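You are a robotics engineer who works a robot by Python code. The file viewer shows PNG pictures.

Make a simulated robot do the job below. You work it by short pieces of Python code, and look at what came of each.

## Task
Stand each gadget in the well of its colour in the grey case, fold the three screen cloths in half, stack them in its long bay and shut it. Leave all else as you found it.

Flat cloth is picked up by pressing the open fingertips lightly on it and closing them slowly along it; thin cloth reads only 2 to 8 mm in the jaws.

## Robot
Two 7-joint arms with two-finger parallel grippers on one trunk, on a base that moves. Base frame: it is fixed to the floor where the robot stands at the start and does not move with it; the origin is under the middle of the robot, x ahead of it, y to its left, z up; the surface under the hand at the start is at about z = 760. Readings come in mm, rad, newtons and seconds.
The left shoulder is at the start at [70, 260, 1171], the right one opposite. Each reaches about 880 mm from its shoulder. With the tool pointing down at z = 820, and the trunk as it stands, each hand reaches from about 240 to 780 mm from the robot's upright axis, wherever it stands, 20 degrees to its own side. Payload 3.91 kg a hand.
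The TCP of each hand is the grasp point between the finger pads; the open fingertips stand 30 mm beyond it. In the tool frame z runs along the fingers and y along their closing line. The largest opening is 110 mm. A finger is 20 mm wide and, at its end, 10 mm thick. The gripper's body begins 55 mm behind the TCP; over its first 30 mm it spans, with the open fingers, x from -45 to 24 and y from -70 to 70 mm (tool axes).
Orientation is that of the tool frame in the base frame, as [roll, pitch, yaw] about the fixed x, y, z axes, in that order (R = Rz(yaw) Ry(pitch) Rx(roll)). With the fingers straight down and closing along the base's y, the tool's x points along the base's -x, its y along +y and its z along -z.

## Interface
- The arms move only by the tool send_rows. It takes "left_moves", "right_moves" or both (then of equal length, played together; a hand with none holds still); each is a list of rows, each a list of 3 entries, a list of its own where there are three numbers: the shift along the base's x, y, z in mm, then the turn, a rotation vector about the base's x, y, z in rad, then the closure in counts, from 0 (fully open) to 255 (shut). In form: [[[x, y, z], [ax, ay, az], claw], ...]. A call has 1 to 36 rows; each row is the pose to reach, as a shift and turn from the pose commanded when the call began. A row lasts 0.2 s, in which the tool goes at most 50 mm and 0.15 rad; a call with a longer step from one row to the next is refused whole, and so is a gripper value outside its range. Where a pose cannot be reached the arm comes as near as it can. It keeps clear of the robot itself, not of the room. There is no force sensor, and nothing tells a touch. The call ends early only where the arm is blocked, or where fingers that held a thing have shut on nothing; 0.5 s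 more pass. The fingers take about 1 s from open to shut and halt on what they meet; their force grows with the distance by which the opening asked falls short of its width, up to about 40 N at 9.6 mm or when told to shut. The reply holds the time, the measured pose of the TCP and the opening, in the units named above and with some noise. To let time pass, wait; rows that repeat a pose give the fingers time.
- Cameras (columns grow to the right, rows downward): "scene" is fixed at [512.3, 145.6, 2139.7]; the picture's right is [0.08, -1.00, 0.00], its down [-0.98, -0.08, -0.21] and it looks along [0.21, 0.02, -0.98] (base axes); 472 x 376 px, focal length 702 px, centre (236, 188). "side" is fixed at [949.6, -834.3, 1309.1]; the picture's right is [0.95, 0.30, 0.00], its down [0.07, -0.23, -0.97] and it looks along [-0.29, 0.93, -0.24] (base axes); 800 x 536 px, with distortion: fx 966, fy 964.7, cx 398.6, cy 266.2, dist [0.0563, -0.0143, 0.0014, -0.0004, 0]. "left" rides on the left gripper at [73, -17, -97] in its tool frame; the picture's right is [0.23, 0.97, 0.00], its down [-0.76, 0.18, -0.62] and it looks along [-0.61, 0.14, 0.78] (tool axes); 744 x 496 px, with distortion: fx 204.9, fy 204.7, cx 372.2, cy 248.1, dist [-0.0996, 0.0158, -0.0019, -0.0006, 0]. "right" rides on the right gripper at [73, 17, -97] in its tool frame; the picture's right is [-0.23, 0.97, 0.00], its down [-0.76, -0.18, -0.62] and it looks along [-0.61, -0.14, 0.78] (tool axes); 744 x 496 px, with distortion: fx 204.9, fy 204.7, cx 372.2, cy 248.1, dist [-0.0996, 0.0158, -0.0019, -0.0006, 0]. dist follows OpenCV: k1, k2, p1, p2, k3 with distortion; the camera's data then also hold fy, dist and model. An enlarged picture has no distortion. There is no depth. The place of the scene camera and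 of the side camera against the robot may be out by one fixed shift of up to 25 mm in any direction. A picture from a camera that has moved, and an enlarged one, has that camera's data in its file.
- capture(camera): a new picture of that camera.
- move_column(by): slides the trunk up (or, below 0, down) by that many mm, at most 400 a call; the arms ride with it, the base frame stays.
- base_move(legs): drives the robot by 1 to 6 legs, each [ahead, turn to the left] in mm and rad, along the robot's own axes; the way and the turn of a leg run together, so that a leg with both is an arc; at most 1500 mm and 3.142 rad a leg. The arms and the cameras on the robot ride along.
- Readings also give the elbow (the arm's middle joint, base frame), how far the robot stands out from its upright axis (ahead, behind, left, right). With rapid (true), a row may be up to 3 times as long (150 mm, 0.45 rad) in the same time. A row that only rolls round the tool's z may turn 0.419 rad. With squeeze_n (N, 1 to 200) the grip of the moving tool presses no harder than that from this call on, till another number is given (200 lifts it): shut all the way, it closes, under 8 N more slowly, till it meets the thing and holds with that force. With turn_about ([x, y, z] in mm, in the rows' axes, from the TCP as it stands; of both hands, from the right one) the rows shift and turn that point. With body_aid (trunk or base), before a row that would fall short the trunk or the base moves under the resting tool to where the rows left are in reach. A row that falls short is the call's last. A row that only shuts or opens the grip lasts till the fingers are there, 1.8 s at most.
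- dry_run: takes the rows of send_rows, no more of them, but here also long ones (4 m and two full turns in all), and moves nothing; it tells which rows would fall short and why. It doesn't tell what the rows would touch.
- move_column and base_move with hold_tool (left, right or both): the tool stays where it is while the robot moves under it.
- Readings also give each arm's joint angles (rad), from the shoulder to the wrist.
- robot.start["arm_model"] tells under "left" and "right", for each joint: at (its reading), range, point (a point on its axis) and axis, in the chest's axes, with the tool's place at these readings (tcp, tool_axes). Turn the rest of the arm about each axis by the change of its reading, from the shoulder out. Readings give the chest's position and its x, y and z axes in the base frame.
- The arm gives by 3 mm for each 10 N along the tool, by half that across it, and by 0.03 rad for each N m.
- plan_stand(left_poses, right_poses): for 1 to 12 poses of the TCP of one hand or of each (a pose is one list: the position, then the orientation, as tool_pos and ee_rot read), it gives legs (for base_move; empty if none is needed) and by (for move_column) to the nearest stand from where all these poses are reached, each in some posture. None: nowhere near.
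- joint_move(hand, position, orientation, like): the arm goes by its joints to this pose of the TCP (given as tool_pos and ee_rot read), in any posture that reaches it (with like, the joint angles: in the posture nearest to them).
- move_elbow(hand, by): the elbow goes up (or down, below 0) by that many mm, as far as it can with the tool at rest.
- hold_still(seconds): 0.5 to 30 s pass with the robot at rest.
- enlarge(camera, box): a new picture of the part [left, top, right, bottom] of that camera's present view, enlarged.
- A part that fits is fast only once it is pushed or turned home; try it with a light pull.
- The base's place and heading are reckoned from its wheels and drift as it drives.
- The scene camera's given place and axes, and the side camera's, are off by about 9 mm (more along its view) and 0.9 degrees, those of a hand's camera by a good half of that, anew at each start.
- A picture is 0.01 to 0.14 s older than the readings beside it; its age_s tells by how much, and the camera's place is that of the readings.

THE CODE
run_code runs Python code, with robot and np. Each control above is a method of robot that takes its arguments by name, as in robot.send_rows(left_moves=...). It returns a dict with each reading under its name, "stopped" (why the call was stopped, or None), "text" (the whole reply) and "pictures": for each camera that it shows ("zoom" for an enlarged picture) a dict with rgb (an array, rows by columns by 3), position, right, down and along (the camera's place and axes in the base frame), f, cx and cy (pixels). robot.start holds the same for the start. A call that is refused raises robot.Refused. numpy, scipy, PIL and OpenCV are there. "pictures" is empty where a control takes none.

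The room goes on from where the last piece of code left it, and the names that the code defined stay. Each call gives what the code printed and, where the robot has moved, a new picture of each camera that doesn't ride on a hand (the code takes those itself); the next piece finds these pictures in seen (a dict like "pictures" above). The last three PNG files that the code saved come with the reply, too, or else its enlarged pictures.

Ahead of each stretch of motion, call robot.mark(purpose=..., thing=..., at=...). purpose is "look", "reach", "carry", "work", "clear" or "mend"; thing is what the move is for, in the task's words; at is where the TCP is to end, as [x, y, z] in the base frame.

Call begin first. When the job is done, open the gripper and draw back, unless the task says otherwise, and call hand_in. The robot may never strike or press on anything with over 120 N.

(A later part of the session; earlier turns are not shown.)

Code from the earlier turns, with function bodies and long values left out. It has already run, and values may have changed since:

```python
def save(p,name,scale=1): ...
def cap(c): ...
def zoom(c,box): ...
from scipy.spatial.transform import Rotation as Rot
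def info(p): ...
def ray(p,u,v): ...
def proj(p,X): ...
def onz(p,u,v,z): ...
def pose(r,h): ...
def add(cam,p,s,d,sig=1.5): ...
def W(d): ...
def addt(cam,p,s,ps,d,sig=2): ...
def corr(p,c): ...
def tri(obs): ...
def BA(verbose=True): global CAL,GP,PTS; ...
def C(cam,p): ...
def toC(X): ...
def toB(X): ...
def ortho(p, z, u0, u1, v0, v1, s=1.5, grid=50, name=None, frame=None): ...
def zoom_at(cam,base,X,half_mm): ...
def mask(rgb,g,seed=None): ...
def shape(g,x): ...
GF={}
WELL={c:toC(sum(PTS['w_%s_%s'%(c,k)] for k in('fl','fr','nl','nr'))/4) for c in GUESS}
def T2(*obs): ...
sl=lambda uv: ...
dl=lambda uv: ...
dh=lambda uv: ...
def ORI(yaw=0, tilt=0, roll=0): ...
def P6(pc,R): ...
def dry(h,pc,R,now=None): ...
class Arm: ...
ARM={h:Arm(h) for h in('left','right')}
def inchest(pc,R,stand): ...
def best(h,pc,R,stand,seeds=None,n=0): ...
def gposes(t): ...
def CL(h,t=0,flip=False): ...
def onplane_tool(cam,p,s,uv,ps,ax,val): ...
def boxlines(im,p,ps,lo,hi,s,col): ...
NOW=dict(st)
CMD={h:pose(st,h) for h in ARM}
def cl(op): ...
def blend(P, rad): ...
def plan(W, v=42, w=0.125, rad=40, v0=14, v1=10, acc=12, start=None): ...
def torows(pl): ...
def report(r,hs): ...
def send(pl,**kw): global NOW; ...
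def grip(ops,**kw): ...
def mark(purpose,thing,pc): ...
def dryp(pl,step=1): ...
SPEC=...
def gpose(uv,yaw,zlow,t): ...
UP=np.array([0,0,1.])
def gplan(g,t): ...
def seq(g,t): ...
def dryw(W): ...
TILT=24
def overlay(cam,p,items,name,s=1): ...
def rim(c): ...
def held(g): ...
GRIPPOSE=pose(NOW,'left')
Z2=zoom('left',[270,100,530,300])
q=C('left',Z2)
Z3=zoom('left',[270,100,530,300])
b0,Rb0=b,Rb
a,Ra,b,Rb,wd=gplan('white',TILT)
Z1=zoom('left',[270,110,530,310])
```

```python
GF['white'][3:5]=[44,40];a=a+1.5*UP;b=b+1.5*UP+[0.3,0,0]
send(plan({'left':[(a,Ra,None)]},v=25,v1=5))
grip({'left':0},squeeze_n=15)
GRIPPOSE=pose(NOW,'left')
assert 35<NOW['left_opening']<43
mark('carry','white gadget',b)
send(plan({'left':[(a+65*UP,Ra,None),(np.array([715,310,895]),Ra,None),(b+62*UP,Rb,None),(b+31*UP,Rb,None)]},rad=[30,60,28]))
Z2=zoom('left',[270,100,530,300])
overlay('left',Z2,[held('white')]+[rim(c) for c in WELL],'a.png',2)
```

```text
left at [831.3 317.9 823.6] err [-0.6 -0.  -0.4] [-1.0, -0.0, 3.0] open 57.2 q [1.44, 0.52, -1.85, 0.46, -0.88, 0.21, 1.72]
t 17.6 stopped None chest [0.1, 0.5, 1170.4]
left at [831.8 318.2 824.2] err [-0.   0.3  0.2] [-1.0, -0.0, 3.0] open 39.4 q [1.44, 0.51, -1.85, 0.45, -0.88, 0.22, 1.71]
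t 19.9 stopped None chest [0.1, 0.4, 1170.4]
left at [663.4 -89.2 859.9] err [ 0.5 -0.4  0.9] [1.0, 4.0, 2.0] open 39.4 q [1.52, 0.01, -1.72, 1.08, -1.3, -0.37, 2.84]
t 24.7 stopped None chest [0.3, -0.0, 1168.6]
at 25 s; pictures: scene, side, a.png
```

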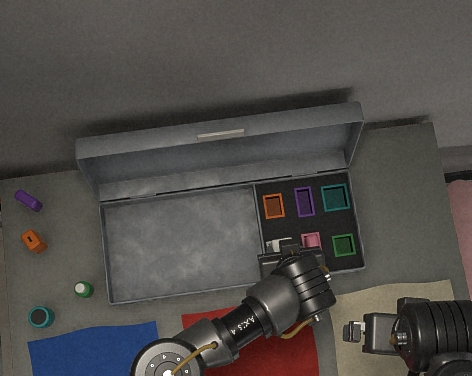

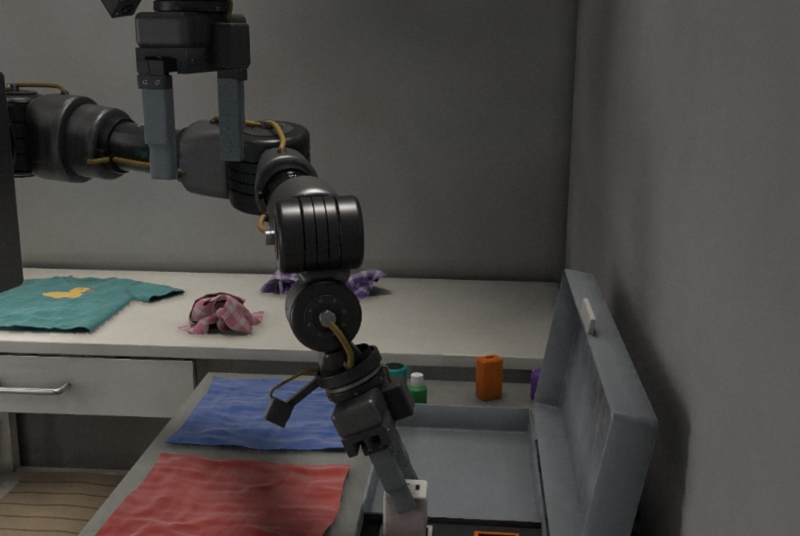

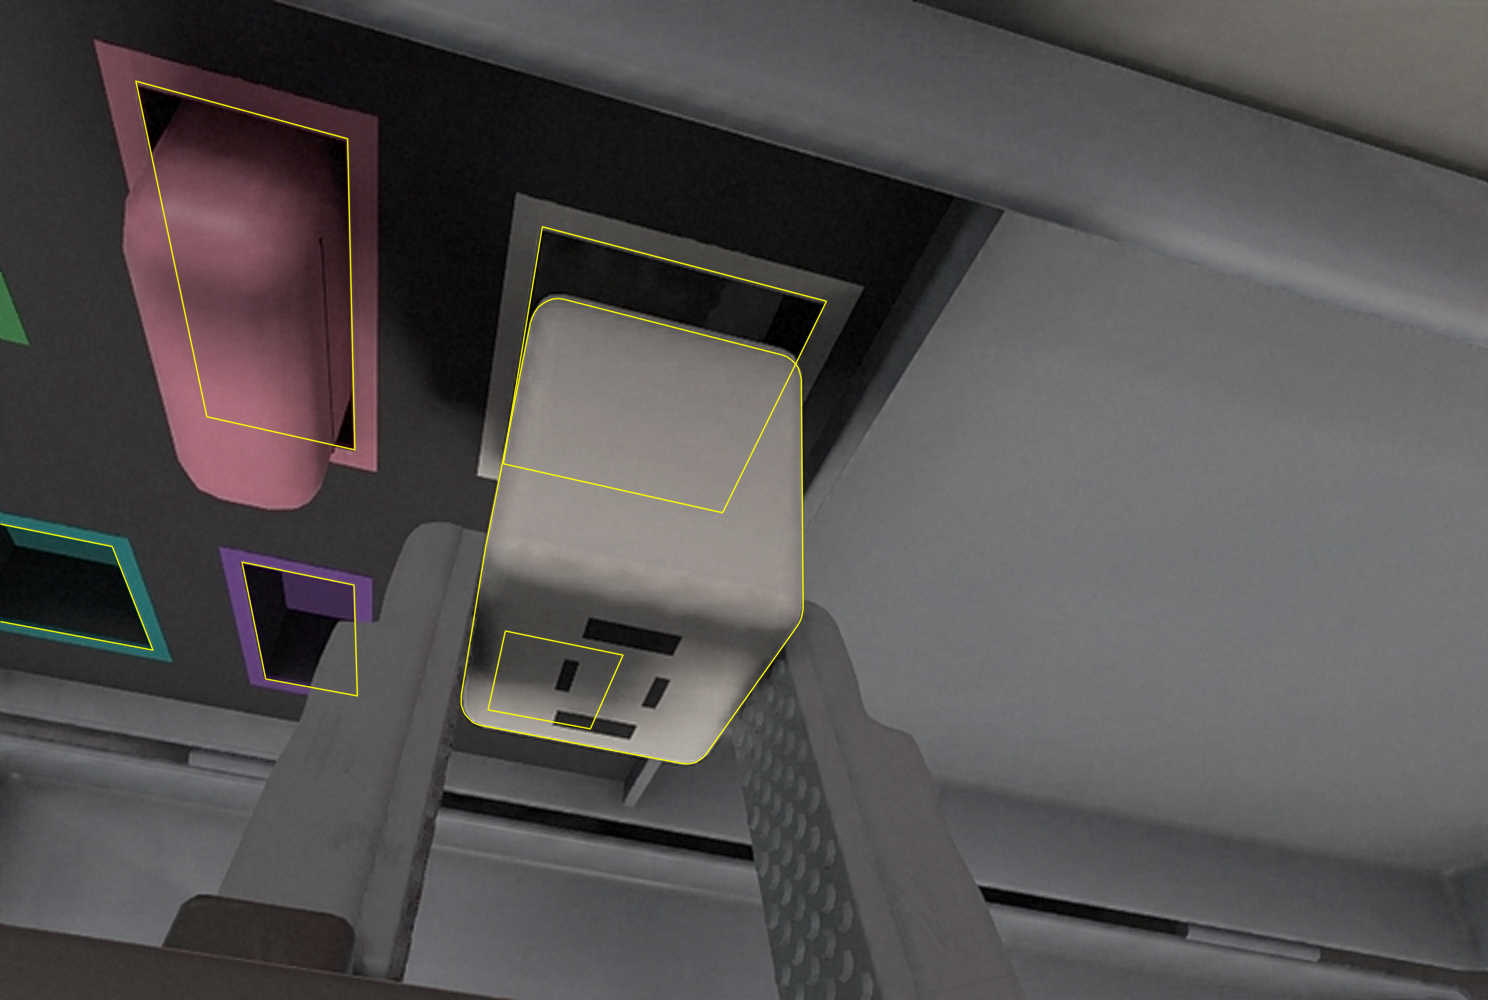

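```python
def heldc(g):
    P=toC(held(g));lo=P[P[:,2]<P[:,2].min()+6];return np.r_[(lo[:,:2].max(0)+lo[:,:2].min(0))/2,P[:,2].min()]
print(heldc('white')-WELL['white'])
send(plan({'left':[(b,Rb,None)]},v=12,v0=8,v1=4))
print(heldc('white')-WELL['white'])
Z3=zoom('left',[270,100,530,300]);overlay('left',Z3,[held('white')],'a.png',1.2)
for hd in(-26,-29,-32):
  for g in('green','orange','purple','teal'):
    a_,Ra_,b_,Rb_,_=gplan(g,TILT)
    print(hd,g,[round(float(best('left',p,R,(0,0,hd,1170))[0]),2) for p,R in((a_,Ra_),(a_+70*UP,Ra_),(b_+60*UP,Rb_),(b_,Rb_))])
```

```text
[ 0.6 -0.5  8.5]
left at [662.9 -88.9 828.5] err [-0.1 -0.1  0.5] [3.0, 1.0, 3.0] open 39.4 q [1.47, 0.0, -1.74, 1.04, -1.24, -0.4, 2.81]
t 26.0 stopped None chest [0.3, -0.0, 1168.6]
[  0.3  -0.1 -22.8]
-26 green [0.64, 0.4, 0.46, 0.53]
-26 orange [0.35, 0.2, 0.14, 0.21]
-26 purple [0.3, 0.19, 0.18, 0.31]
-26 teal [0.63, 0.42, 0.39, 0.31]
-29 green [0.62, 0.4, 0.45, 0.52]
-29 orange [0.37, 0.2, 0.13, 0.19]
-29 purple [0.32, 0.17, 0.14, 0.25]
-29 teal [0.61, 0.42, 0.49, 0.44]
-32 green [0.6, 0.39, 0.44, 0.52]
-32 orange [0.38, 0.2, 0.12, 0.17]
-32 purple [0.3, 0.16, 0.12, 0.2]
-32 teal [0.51, 0.46, 0.49, 0.57]
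at 26 s; pictures: scene, side, a.png
```

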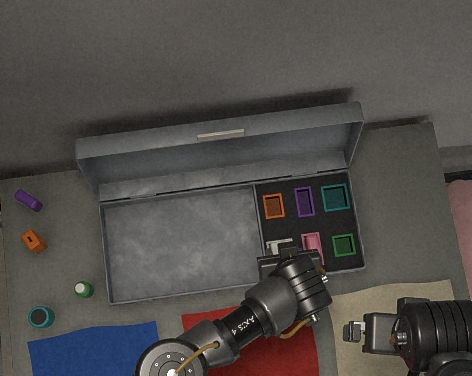

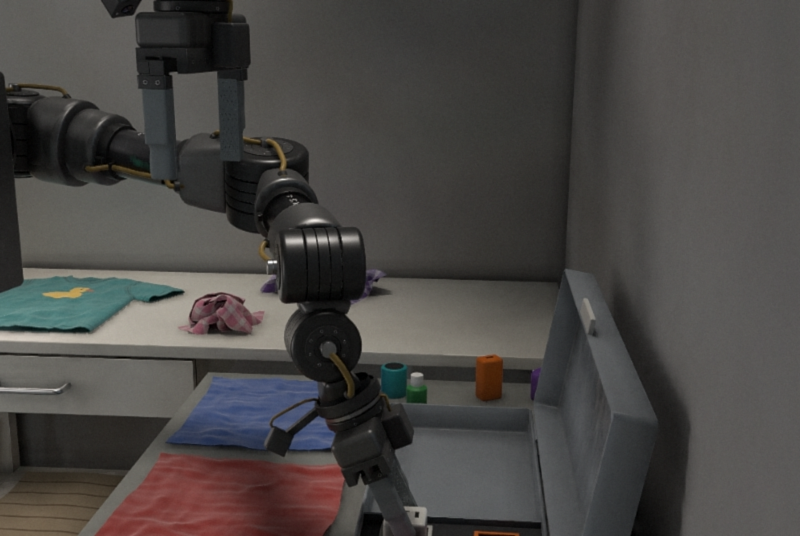

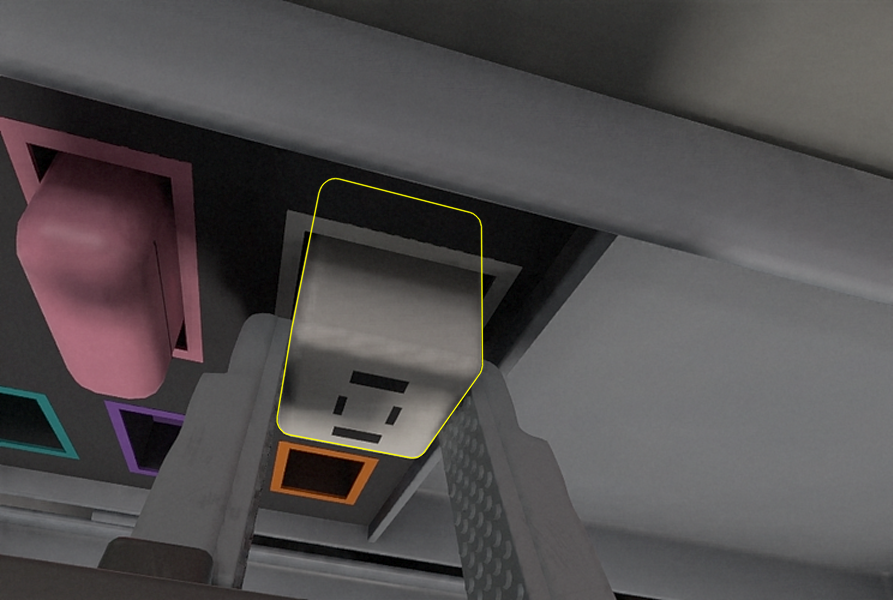

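```python
mark('clear','white gadget',b+55*UP)
grip({'left':49})
b0,Rb0=b,Rb
a,Ra,b,Rb,wd=gplan('orange',TILT)
mark('reach','orange gadget',a)
send(plan({'left':[(b0+62*UP,Rb0,None),(a+62*UP,Ra,None)]},rad=[30]))
DR=np.eye(3);DT=np.zeros(3)   # reckoned frame -> room
def pose(r,h): return DR@np.array(r[h+'_tool_pos'],float)+DT, DR@Rot.from_euler('xyz',r[h+'_ee_rot']).as_matrix()
def C(cam,p):
    q=corr(p,CAL[cam])
    if cam in ARM:
        q['position']=DR@q['position']+DT
        for k in('right','down','along'): q[k]=DR@q[k]
    return q
def torows(pl):
    return {h+'_moves':[[[float(a) for a in DR.T@(p-CMD[h][0])],[float(a) for a in DR.T@Rot.from_matrix(R@CMD[h][1].T).as_rotvec()],int(round(c))] for p,R,c in rows] for h,rows in pl.items()}
def turn(deg,hold=None):
    global NOW
    kw={'hold_tool':hold} if hold else {}
    r=robot.base_move(legs=[[0,float(np.radians(deg))]],**kw);NOW=r
    print(r['text']);report(r,ARM)
    for h in ARM: CMD[h]=pose(r,h)
turn(-14.5,'left')
L4=cap('left');Z1=zoom('left',[270,110,530,310])
overlay('left',Z1,[shape(g,GF[g]) for g in('purple','orange')],'a.png',2);save(L4,'b.png',1.5)
```

```text
left at [663.4 -89.  828.5] err [ 0.4 -0.2  0.5] [3.0, 3.0, 3.0] open 49.3 q [1.47, 0.0, -1.74, 1.04, -1.24, -0.4, 2.81]
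t 26.8 stopped None chest [0.2, -0.0, 1168.6]
left at [754.2 376.5 888.4] err [-0.3 -0.5 -0.1] [-5.0, 1.0, -0.0] open 49.3 q [1.58, 0.83, -1.74, 1.13, -1.21, -0.28, 2.57]
t 31.3 stopped None chest [0.3, 0.3, 1170.9]
time_s: 34.3
left_tool_pos: [654.1, 532.0, 888.5]
left_ee_rot: [-3.138, 0.422, -2.419]
left_opening: 49.3
left_joint angles: [1.6, 1.278, -1.738, 1.414, -1.237, -0.344, 2.649]
left_elbow: [355.0, 542.0, 1168.0]
right_tool_pos: [488.5, -195.7, 1218.4]
right_ee_rot: [3.14, 0.002, 2.885]
right_opening: 110.0
right_joint angles: [2.672, -0.098, -2.564, 1.489, -0.457, 1.166, -3.004]
right_elbow: [203.0, -266.0, 1492.0]
trunk travel left (down, up): [-679.0, 261.0]
robot x, y, heading: [-2.5, -3.8, -0.255]
stands out: [570.0, 280.0, 720.0, 320.0]
chest position: [0.2, 0.3, 1169.4]
chest axes: [[0.9683, -0.2498, -0.0001], [0.2498, 0.9683, -0.0003], [0.0001, 0.0003, 1.0]]
left at [753.9 377.6 888.5] err [-0.6  0.6  0. ] [-0.0, -5.0, 2.0] open 49.3 q [1.6, 1.28, -1.74, 1.41, -1.24, -0.34, 2.65]
right at [ 434.5 -296.9 1218.4] err [ -60.8 -117.6   -0.2] [-0.0, 0.0, -255.0] open 110.0 q [2.67, -0.1, -2.56, 1.49, -0.46, 1.17, -3.0]
t 34.3 stopped None chest [0.2, 0.3, 1169.4]
at 34 s; pictures: scene, side, a.png, b.png
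```

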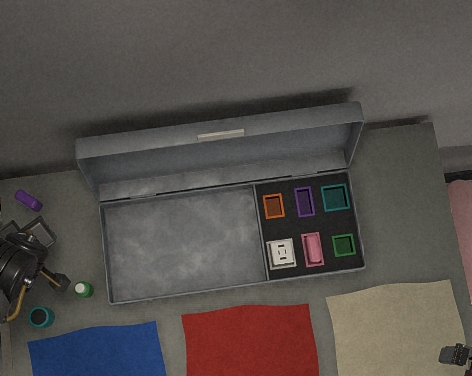

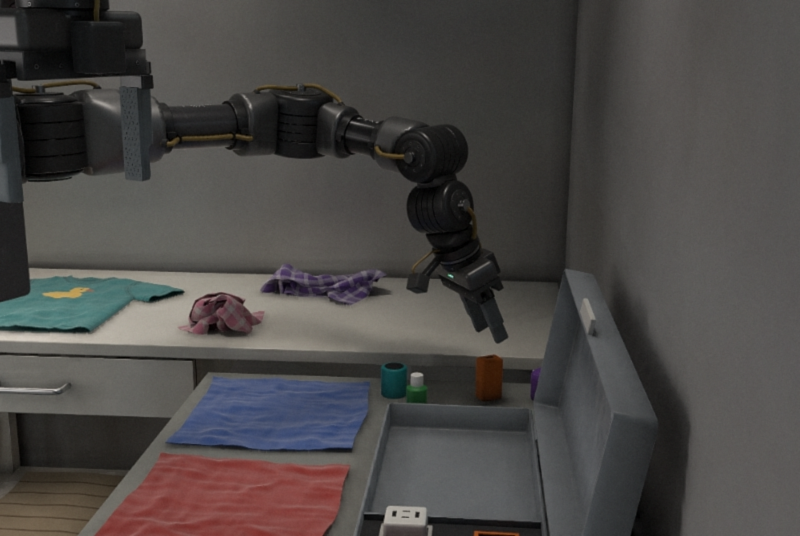

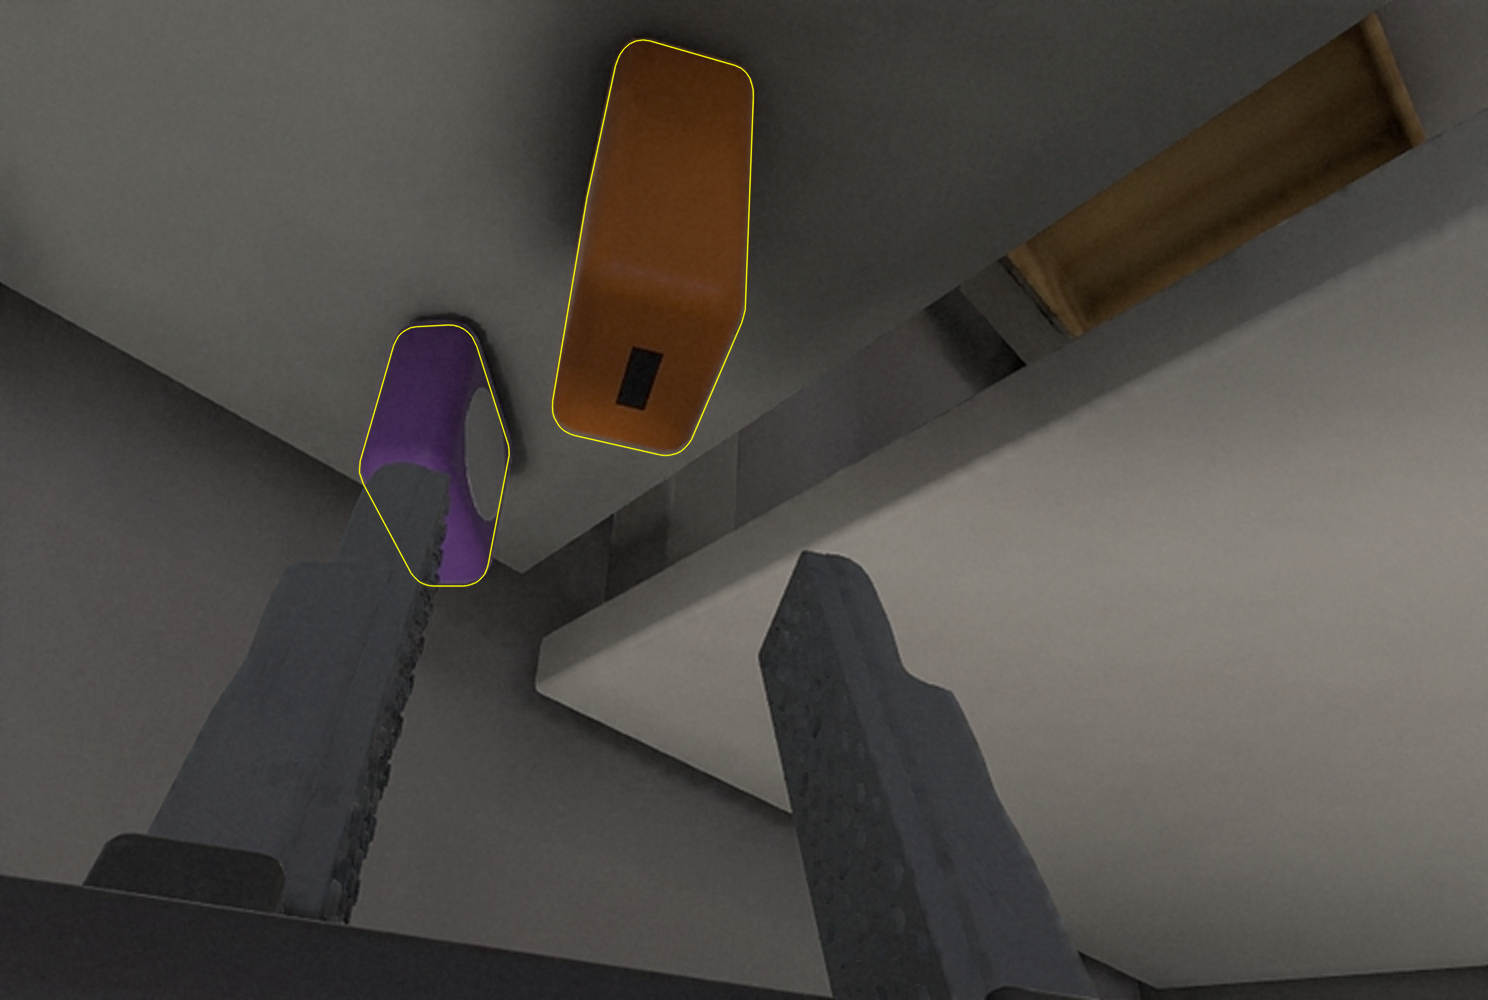

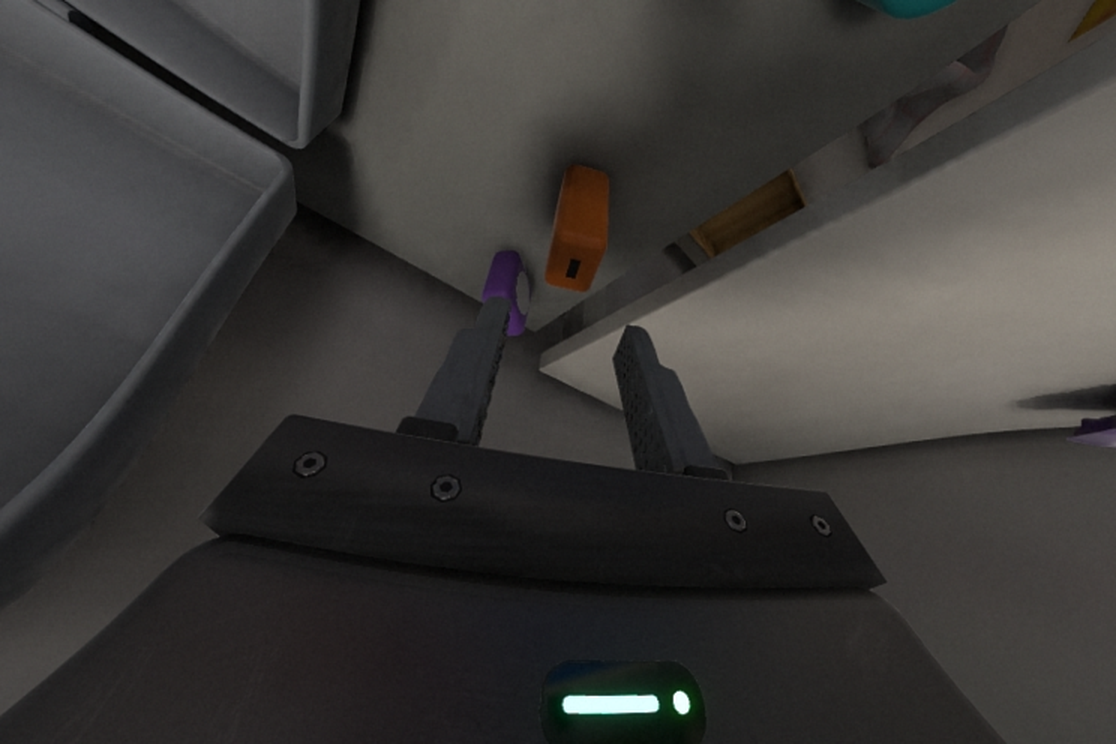

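```python
def pick_carry(g,via=[],lift=72):
    global GRIPPOSE
    send(plan({'left':[(a,Ra,None)]},v=25,v1=5))
    grip({'left':0},squeeze_n=15)
    GRIPPOSE=pose(NOW,'left')
    assert wd-5<NOW['left_opening']<wd+4
    mark('carry',g+' gadget',b)
    send(plan({'left':[(a+lift*UP,Ra,None)]+via+[(b+(lift-4)*UP,Rb,None),(b+31*UP,Rb,None)]},rad=[30]+[60]*len(via)+[28]))
    Z2=zoom('left',[270,100,530,300]);overlay('left',Z2,[held(g)]+[rim(c) for c in WELL],'a.png',2)
    print(heldc(g)-WELL[g])
print(dryw({'left':seq('orange',TILT)}))
pick_carry('orange')
```

```text
every row is in reach
left at [754.4 377.1 825.9] err [-0.1  0.1 -0.6] [-1.0, -4.0, -0.0] open 49.3 q [1.45, 1.25, -1.76, 1.36, -1.06, -0.35, 2.64]
t 35.7 stopped None chest [0.3, 0.3, 1169.4]
left at [754.4 376.9 826.7] err [-0.1 -0.   0.2] [-1.0, -1.0, 1.0] open 25.7 q [1.45, 1.24, -1.76, 1.36, -1.06, -0.35, 2.63]
t 38.3 stopped None chest [0.1, 0.1, 1169.4]
left at [759.  -89.  861.4] err [ 0.6 -0.3 -0.1] [3.0, 3.0, 3.0] open 25.7 q [1.56, 0.32, -1.81, 1.02, -1.2, -0.28, 2.74]
t 41.9 stopped None chest [0.4, 0.1, 1169.6]
[ 0.5 -0.   6.5]
at 42 s; pictures: scene, side, a.png
```

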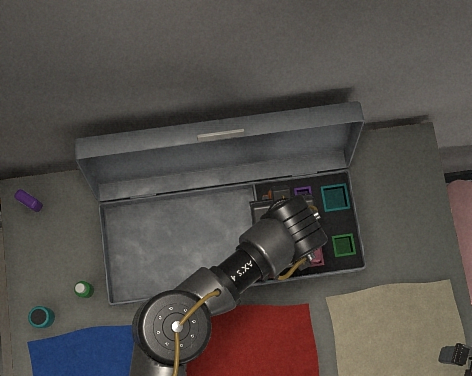

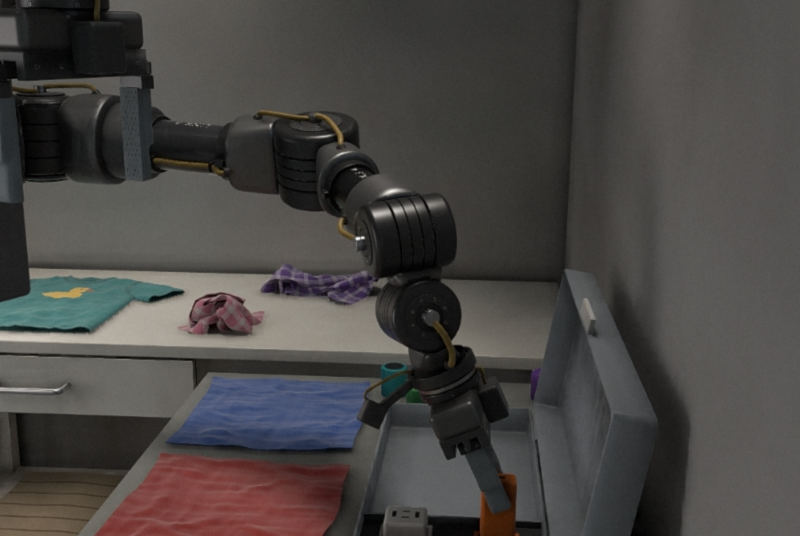

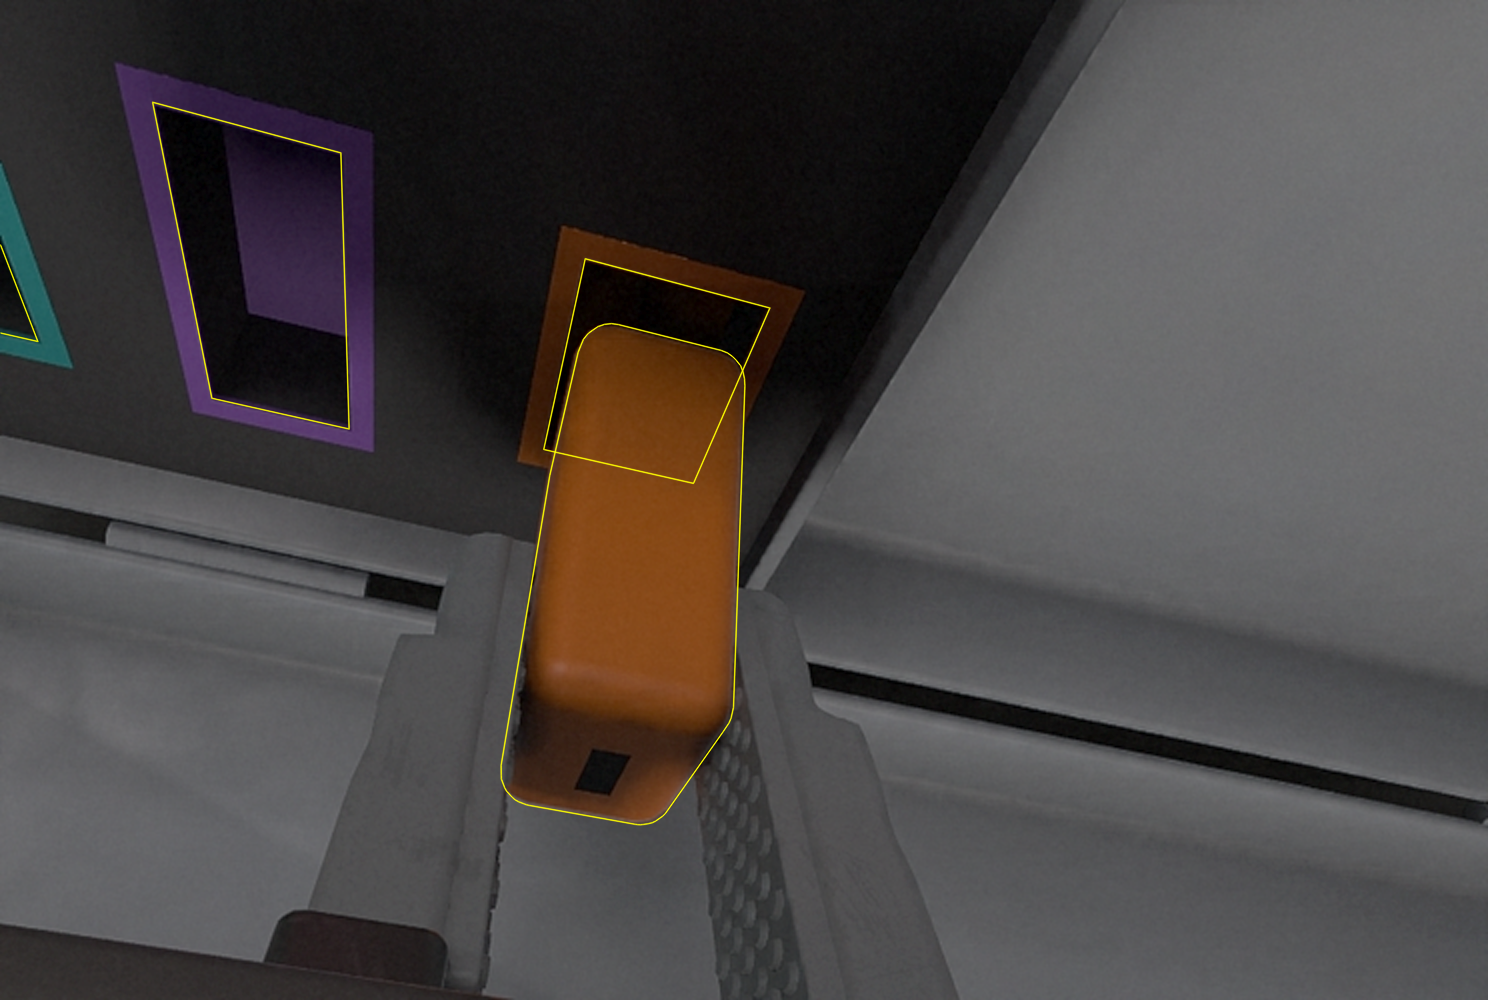

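```python
def seat(g,op,name='b.png'):
    send(plan({'left':[(b,Rb,None)]},v=12,v0=8,v1=4))
    Z3=zoom('left',[270,100,530,300]);overlay('left',Z3,[held(g)],name,1.2)
    # check that the gadget has not slid in the fingers
    assert abs(pose(NOW,'left')[0][2]-CMD['left'][0][2])<1.6
    mark('clear',g+' gadget',b+55*UP)
    grip({'left':op})
seat('orange',38)
b0,Rb0=b,Rb
a,Ra,b,Rb,wd=gplan('purple',TILT)
W={'left':[(b0+60*UP,Rb0,None),(np.array([745,335,885]),Ra,wd+22),(a+42*UP,Ra,None)]}
t_=dryw({'left':W['left']+seq('purple',TILT)[1:]});print(t_);assert 'every row' in t_
mark('reach','purple gadget',a)
send(plan(W,rad=[30,50]))
Z1=zoom('left',[270,110,530,310]);overlay('left',Z1,[shape('purple',GF['purple'])],'a.png',1.5)
```

```text
left at [758.9 -88.7 830.8] err [0.4 0.  0.3] [3.0, 1.0, 3.0] open 25.7 q [1.5, 0.31, -1.81, 0.99, -1.15, -0.3, 2.72]
t 43.1 stopped None chest [0.3, 0.0, 1169.6]
left at [759.  -88.7 830.3] err [ 0.5  0.  -0.2] [1.0, 0.0, 2.0] open 37.8 q [1.5, 0.31, -1.81, 0.99, -1.15, -0.3, 2.72]
t 43.6 stopped None chest [0.3, 0.0, 1169.5]
left hand would fall short: row 6, 7 (row 6: joint 6 at its end (1 is at the shoulder); short by 25.0 mm and 0.0 rad; another posture of the arm reaches the last pose; with body_aid the robot looks for a place from which the rows are in reach)
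Traceback (most recent call last):
  File "code28", line 13, in <module>
    t_=dryw({'left':W['left']+seq('purple',TILT)[1:]});print(t_);assert 'every row' in t_
                                                                        ^^^^^^^^^^^^^^^^^
AssertionError
at 44 s; pictures: scene, side, b.png
```

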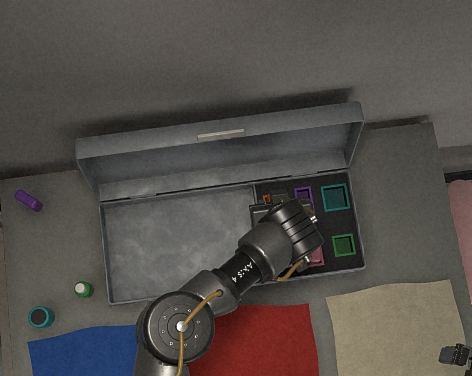

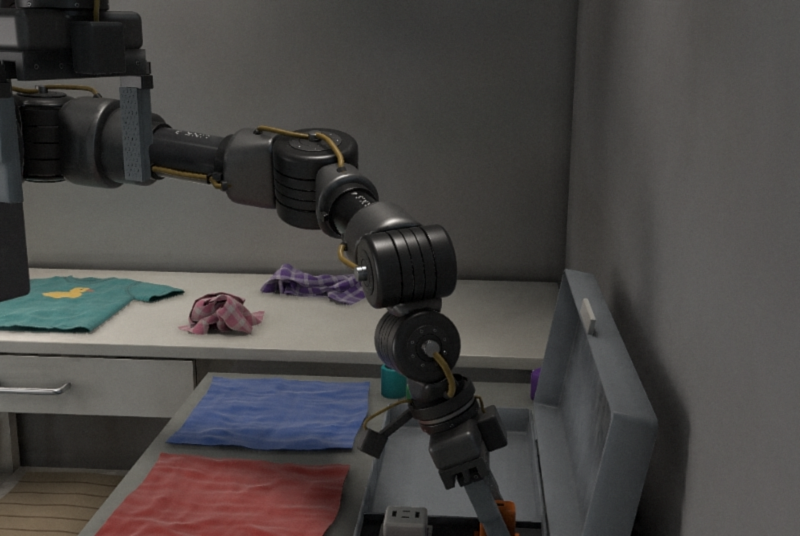

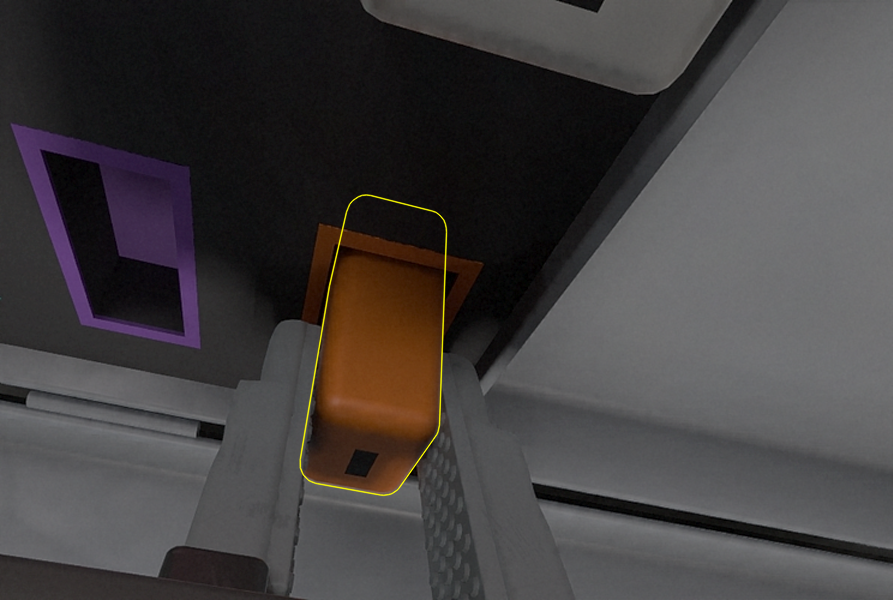

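```python
for y in(10,20,30):
    W={'left':[(b0+60*UP,Rb0,None),(np.array([755,335,885]),ORI(y,TILT),wd+22),(a+42*UP,Ra,None)]}
    back=[(a,Ra,None),(a+55*UP,Ra,None),(np.array([755,335,892]),ORI(y,TILT),None),(b+72*UP,Rb,None),(b,Rb,None),(b+55*UP,Rb,None)]
    print(y,dryw({'left':W['left']+back}))
```

```text
10 every row is in reach
20 every row is in reach
30 every row is in reach
at 44 s; pictures: scene, side
```

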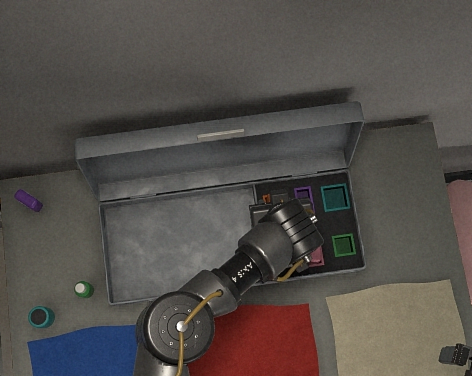

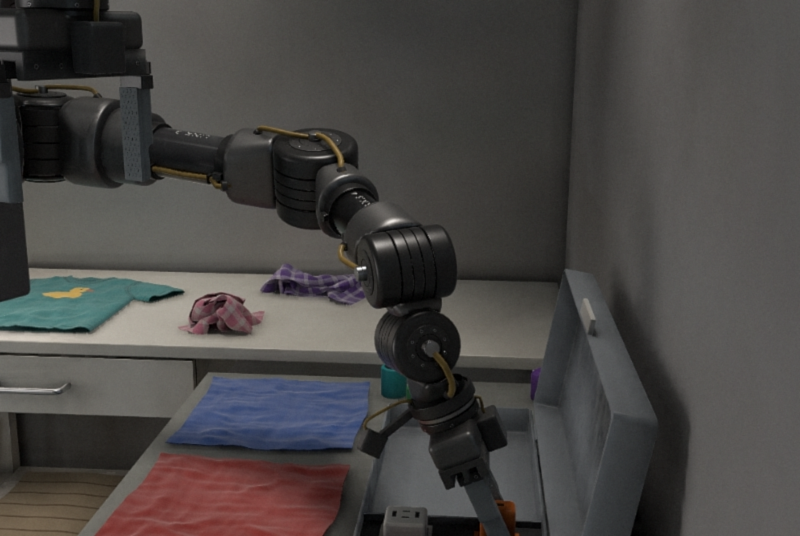

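```python
W={'left':[(b0+60*UP,Rb0,None),(np.array([755,335,885]),ORI(20,TILT),wd+22),(a+42*UP,Ra,None)]}
mark('reach','purple gadget',a)
send(plan(W,rad=[30,50]))
Z1=zoom('left',[270,110,530,310]);overlay('left',Z1,[shape('purple',GF['purple'])],'a.png',1.5)
```

```text
left at [840.6 381.2 860. ] err [ 0.   0.2 -0.5] [-4.0, 3.0, -1.0] open 40.9 q [1.5, 0.86, -1.8, 0.56, -1.18, -0.15, 2.63]
t 47.7 stopped None chest [0.4, 0.1, 1170.0]
at 48 s; pictures: scene, side, a.png
```

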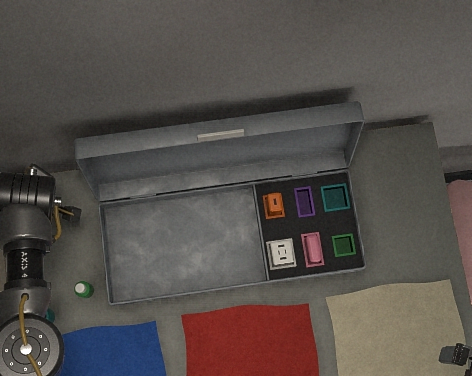

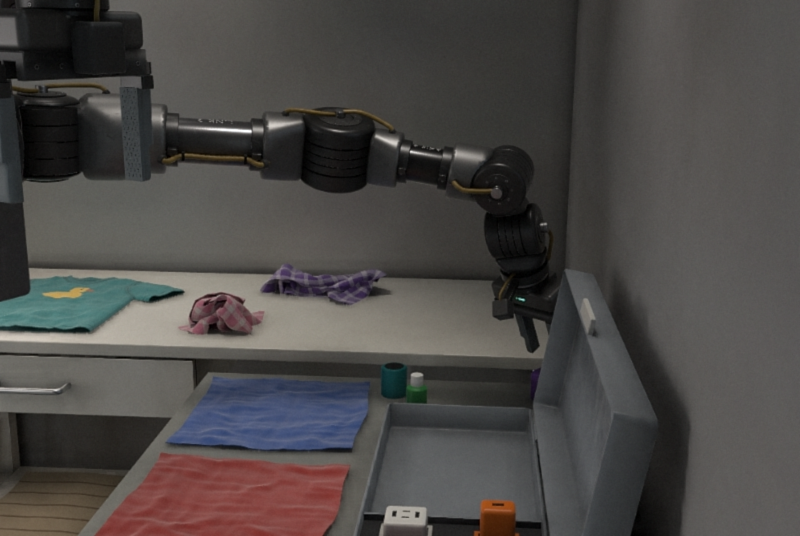

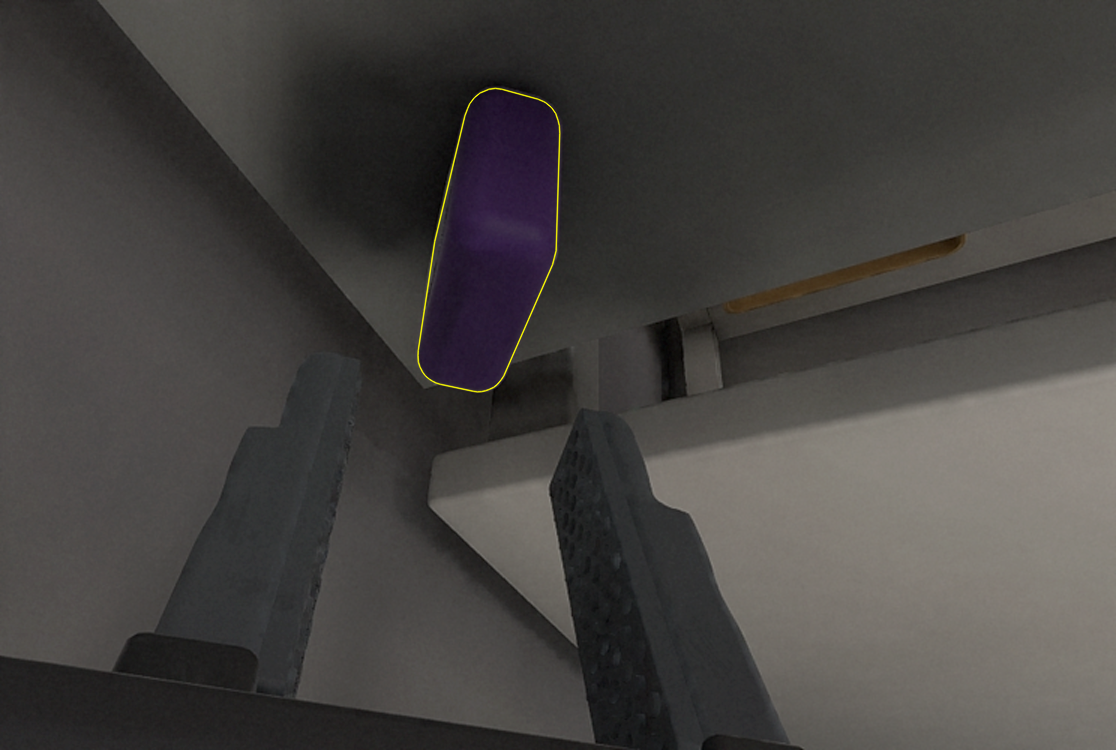

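```python
def pick_carry(g,via=[],lift=72,lift2=68):
    global GRIPPOSE
    send(plan({'left':[(a,Ra,None)]},v=25,v1=5))
    grip({'left':0},squeeze_n=15)
    GRIPPOSE=pose(NOW,'left')
    assert wd-5<NOW['left_opening']<wd+4
    mark('carry',g+' gadget',b)
    send(plan({'left':[(a+lift*UP,Ra,None)]+via+[(b+lift2*UP,Rb,None),(b+31*UP,Rb,None)]},rad=[30]+[50]*len(via)+[28]))
    Z2=zoom('left',[270,100,530,300]);overlay('left',Z2,[held(g)]+[rim(c) for c in WELL],'a.png',2)
    print(heldc(g)-WELL[g])
pick_carry('purple',via=[(np.array([755,335,895]),ORI(20,TILT),None)],lift=55,lift2=86)
```

```text
left at [840.9 380.8 818.4] err [ 0.3 -0.2 -0.1] [-4.0, 3.0, -1.0] open 40.9 q [1.4, 0.81, -1.79, 0.46, -1.1, -0.11, 2.61]
t 48.9 stopped None chest [0.4, 0.2, 1170.0]
left at [840.6 381.2 818.3] err [ 0.   0.2 -0.2] [-1.0, 2.0, -1.0] open 21.4 q [1.4, 0.81, -1.78, 0.46, -1.1, -0.12, 2.61]
t 51.5 stopped None chest [0.4, 0.0, 1170.0]
left at [ 758.4 -151.1  853. ] err [ 0.  -0.4 -0.5] [3.0, 1.0, 3.0] open 21.4 q [1.52, 0.11, -1.82, 0.7, -1.18, -0.21, 2.65]
t 56.2 stopped None chest [0.3, 0.0, 1169.1]
[-0.  -0.5  7. ]
at 56 s; pictures: scene, side, a.png
```

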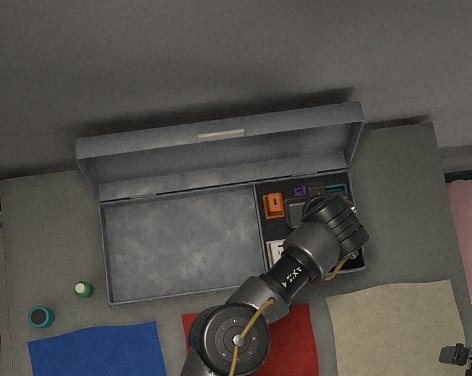

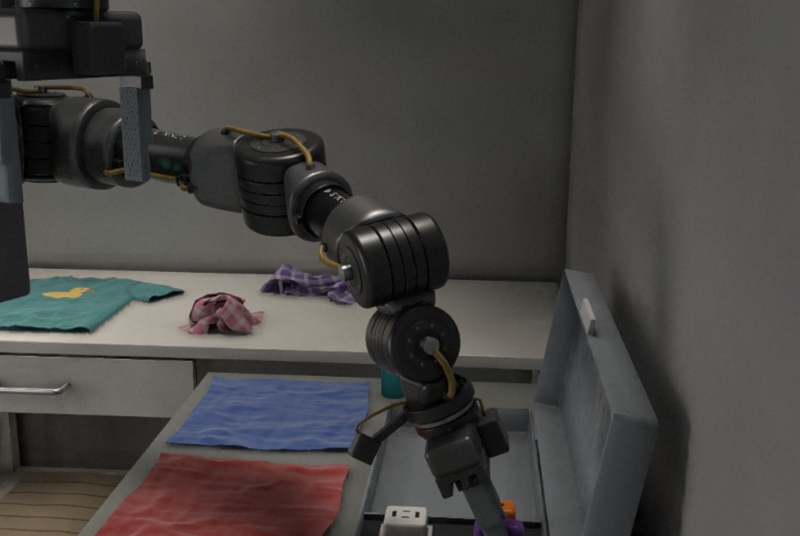

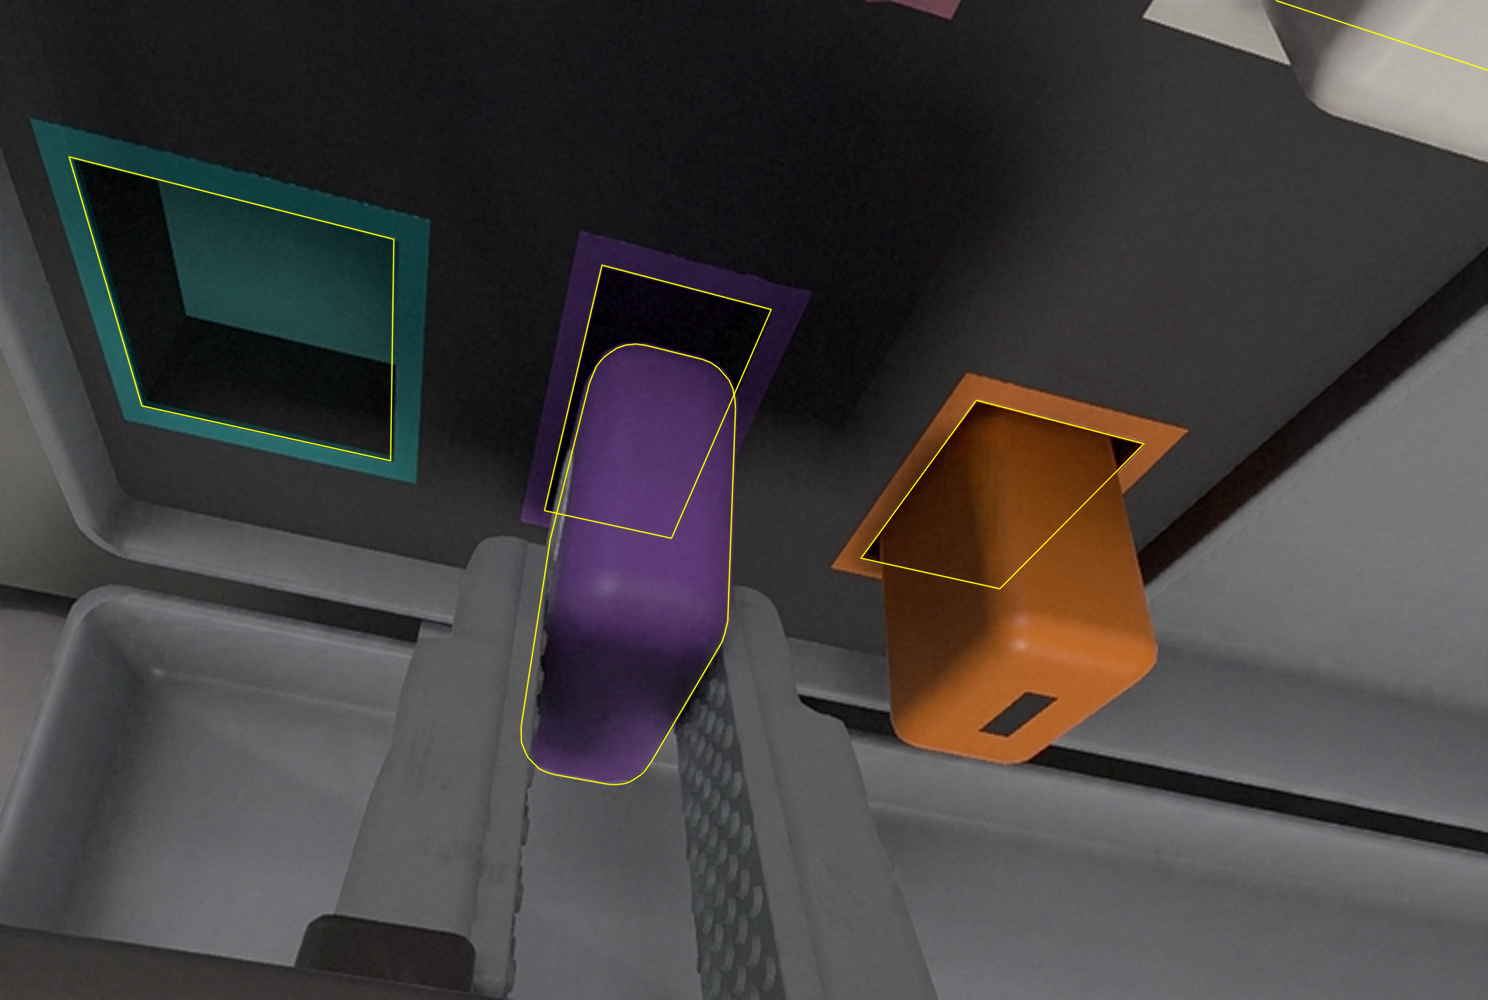

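```python
seat('purple',33)
b0,Rb0=b,Rb
SPEC['teal']=(-30,-65,786.5,38);SPEC['green']=(-30,-60,786.5,28)
a,Ra,b,Rb,wd=gplan('teal',TILT)
W={'left':[(b0+72*UP,Rb0,None),(a+[0,0,62],Ra,wd+22),(a+40*UP,Ra,None)]}
t_=dryw({'left':W['left']+[(a,Ra,None),(a+88*UP,Ra,None),(b+86*UP,Rb,None),(b,Rb,None)]});print(t_);assert 'every row' in t_
mark('reach','teal gadget',a)
send(plan(W,rad=[25,25]))
Z1=zoom('left',[270,80,530,300]);overlay('left',Z1,[shape('teal',GF['teal'])],'a.png',1.5)
```

```text
left at [ 758.4 -151.1  822.4] err [ 0.  -0.4 -0.1] [4.0, -4.0, 3.0] open 21.4 q [1.47, 0.09, -1.83, 0.65, -1.12, -0.22, 2.62]
t 57.6 stopped None chest [0.1, 0.2, 1169.1]
left at [ 758.5 -151.4  822.1] err [ 0.2 -0.8 -0.4] [4.0, 5.0, 2.0] open 33.5 q [1.47, 0.08, -1.83, 0.63, -1.12, -0.21, 2.61]
t 58.1 stopped None chest [0.2, -0.1, 1169.1]
every row is in reach
left at [609.2 387.4 857.7] err [-0.3  0.6 -0.3] [-4.0, -1.0, 5.0] open 59.6 q [1.55, 1.75, -1.82, 1.89, -0.9, -0.1, 1.61]
t 62.2 stopped None chest [0.3, 0.3, 1168.7]
at 62 s; pictures: scene, side, b.png, a.png
```

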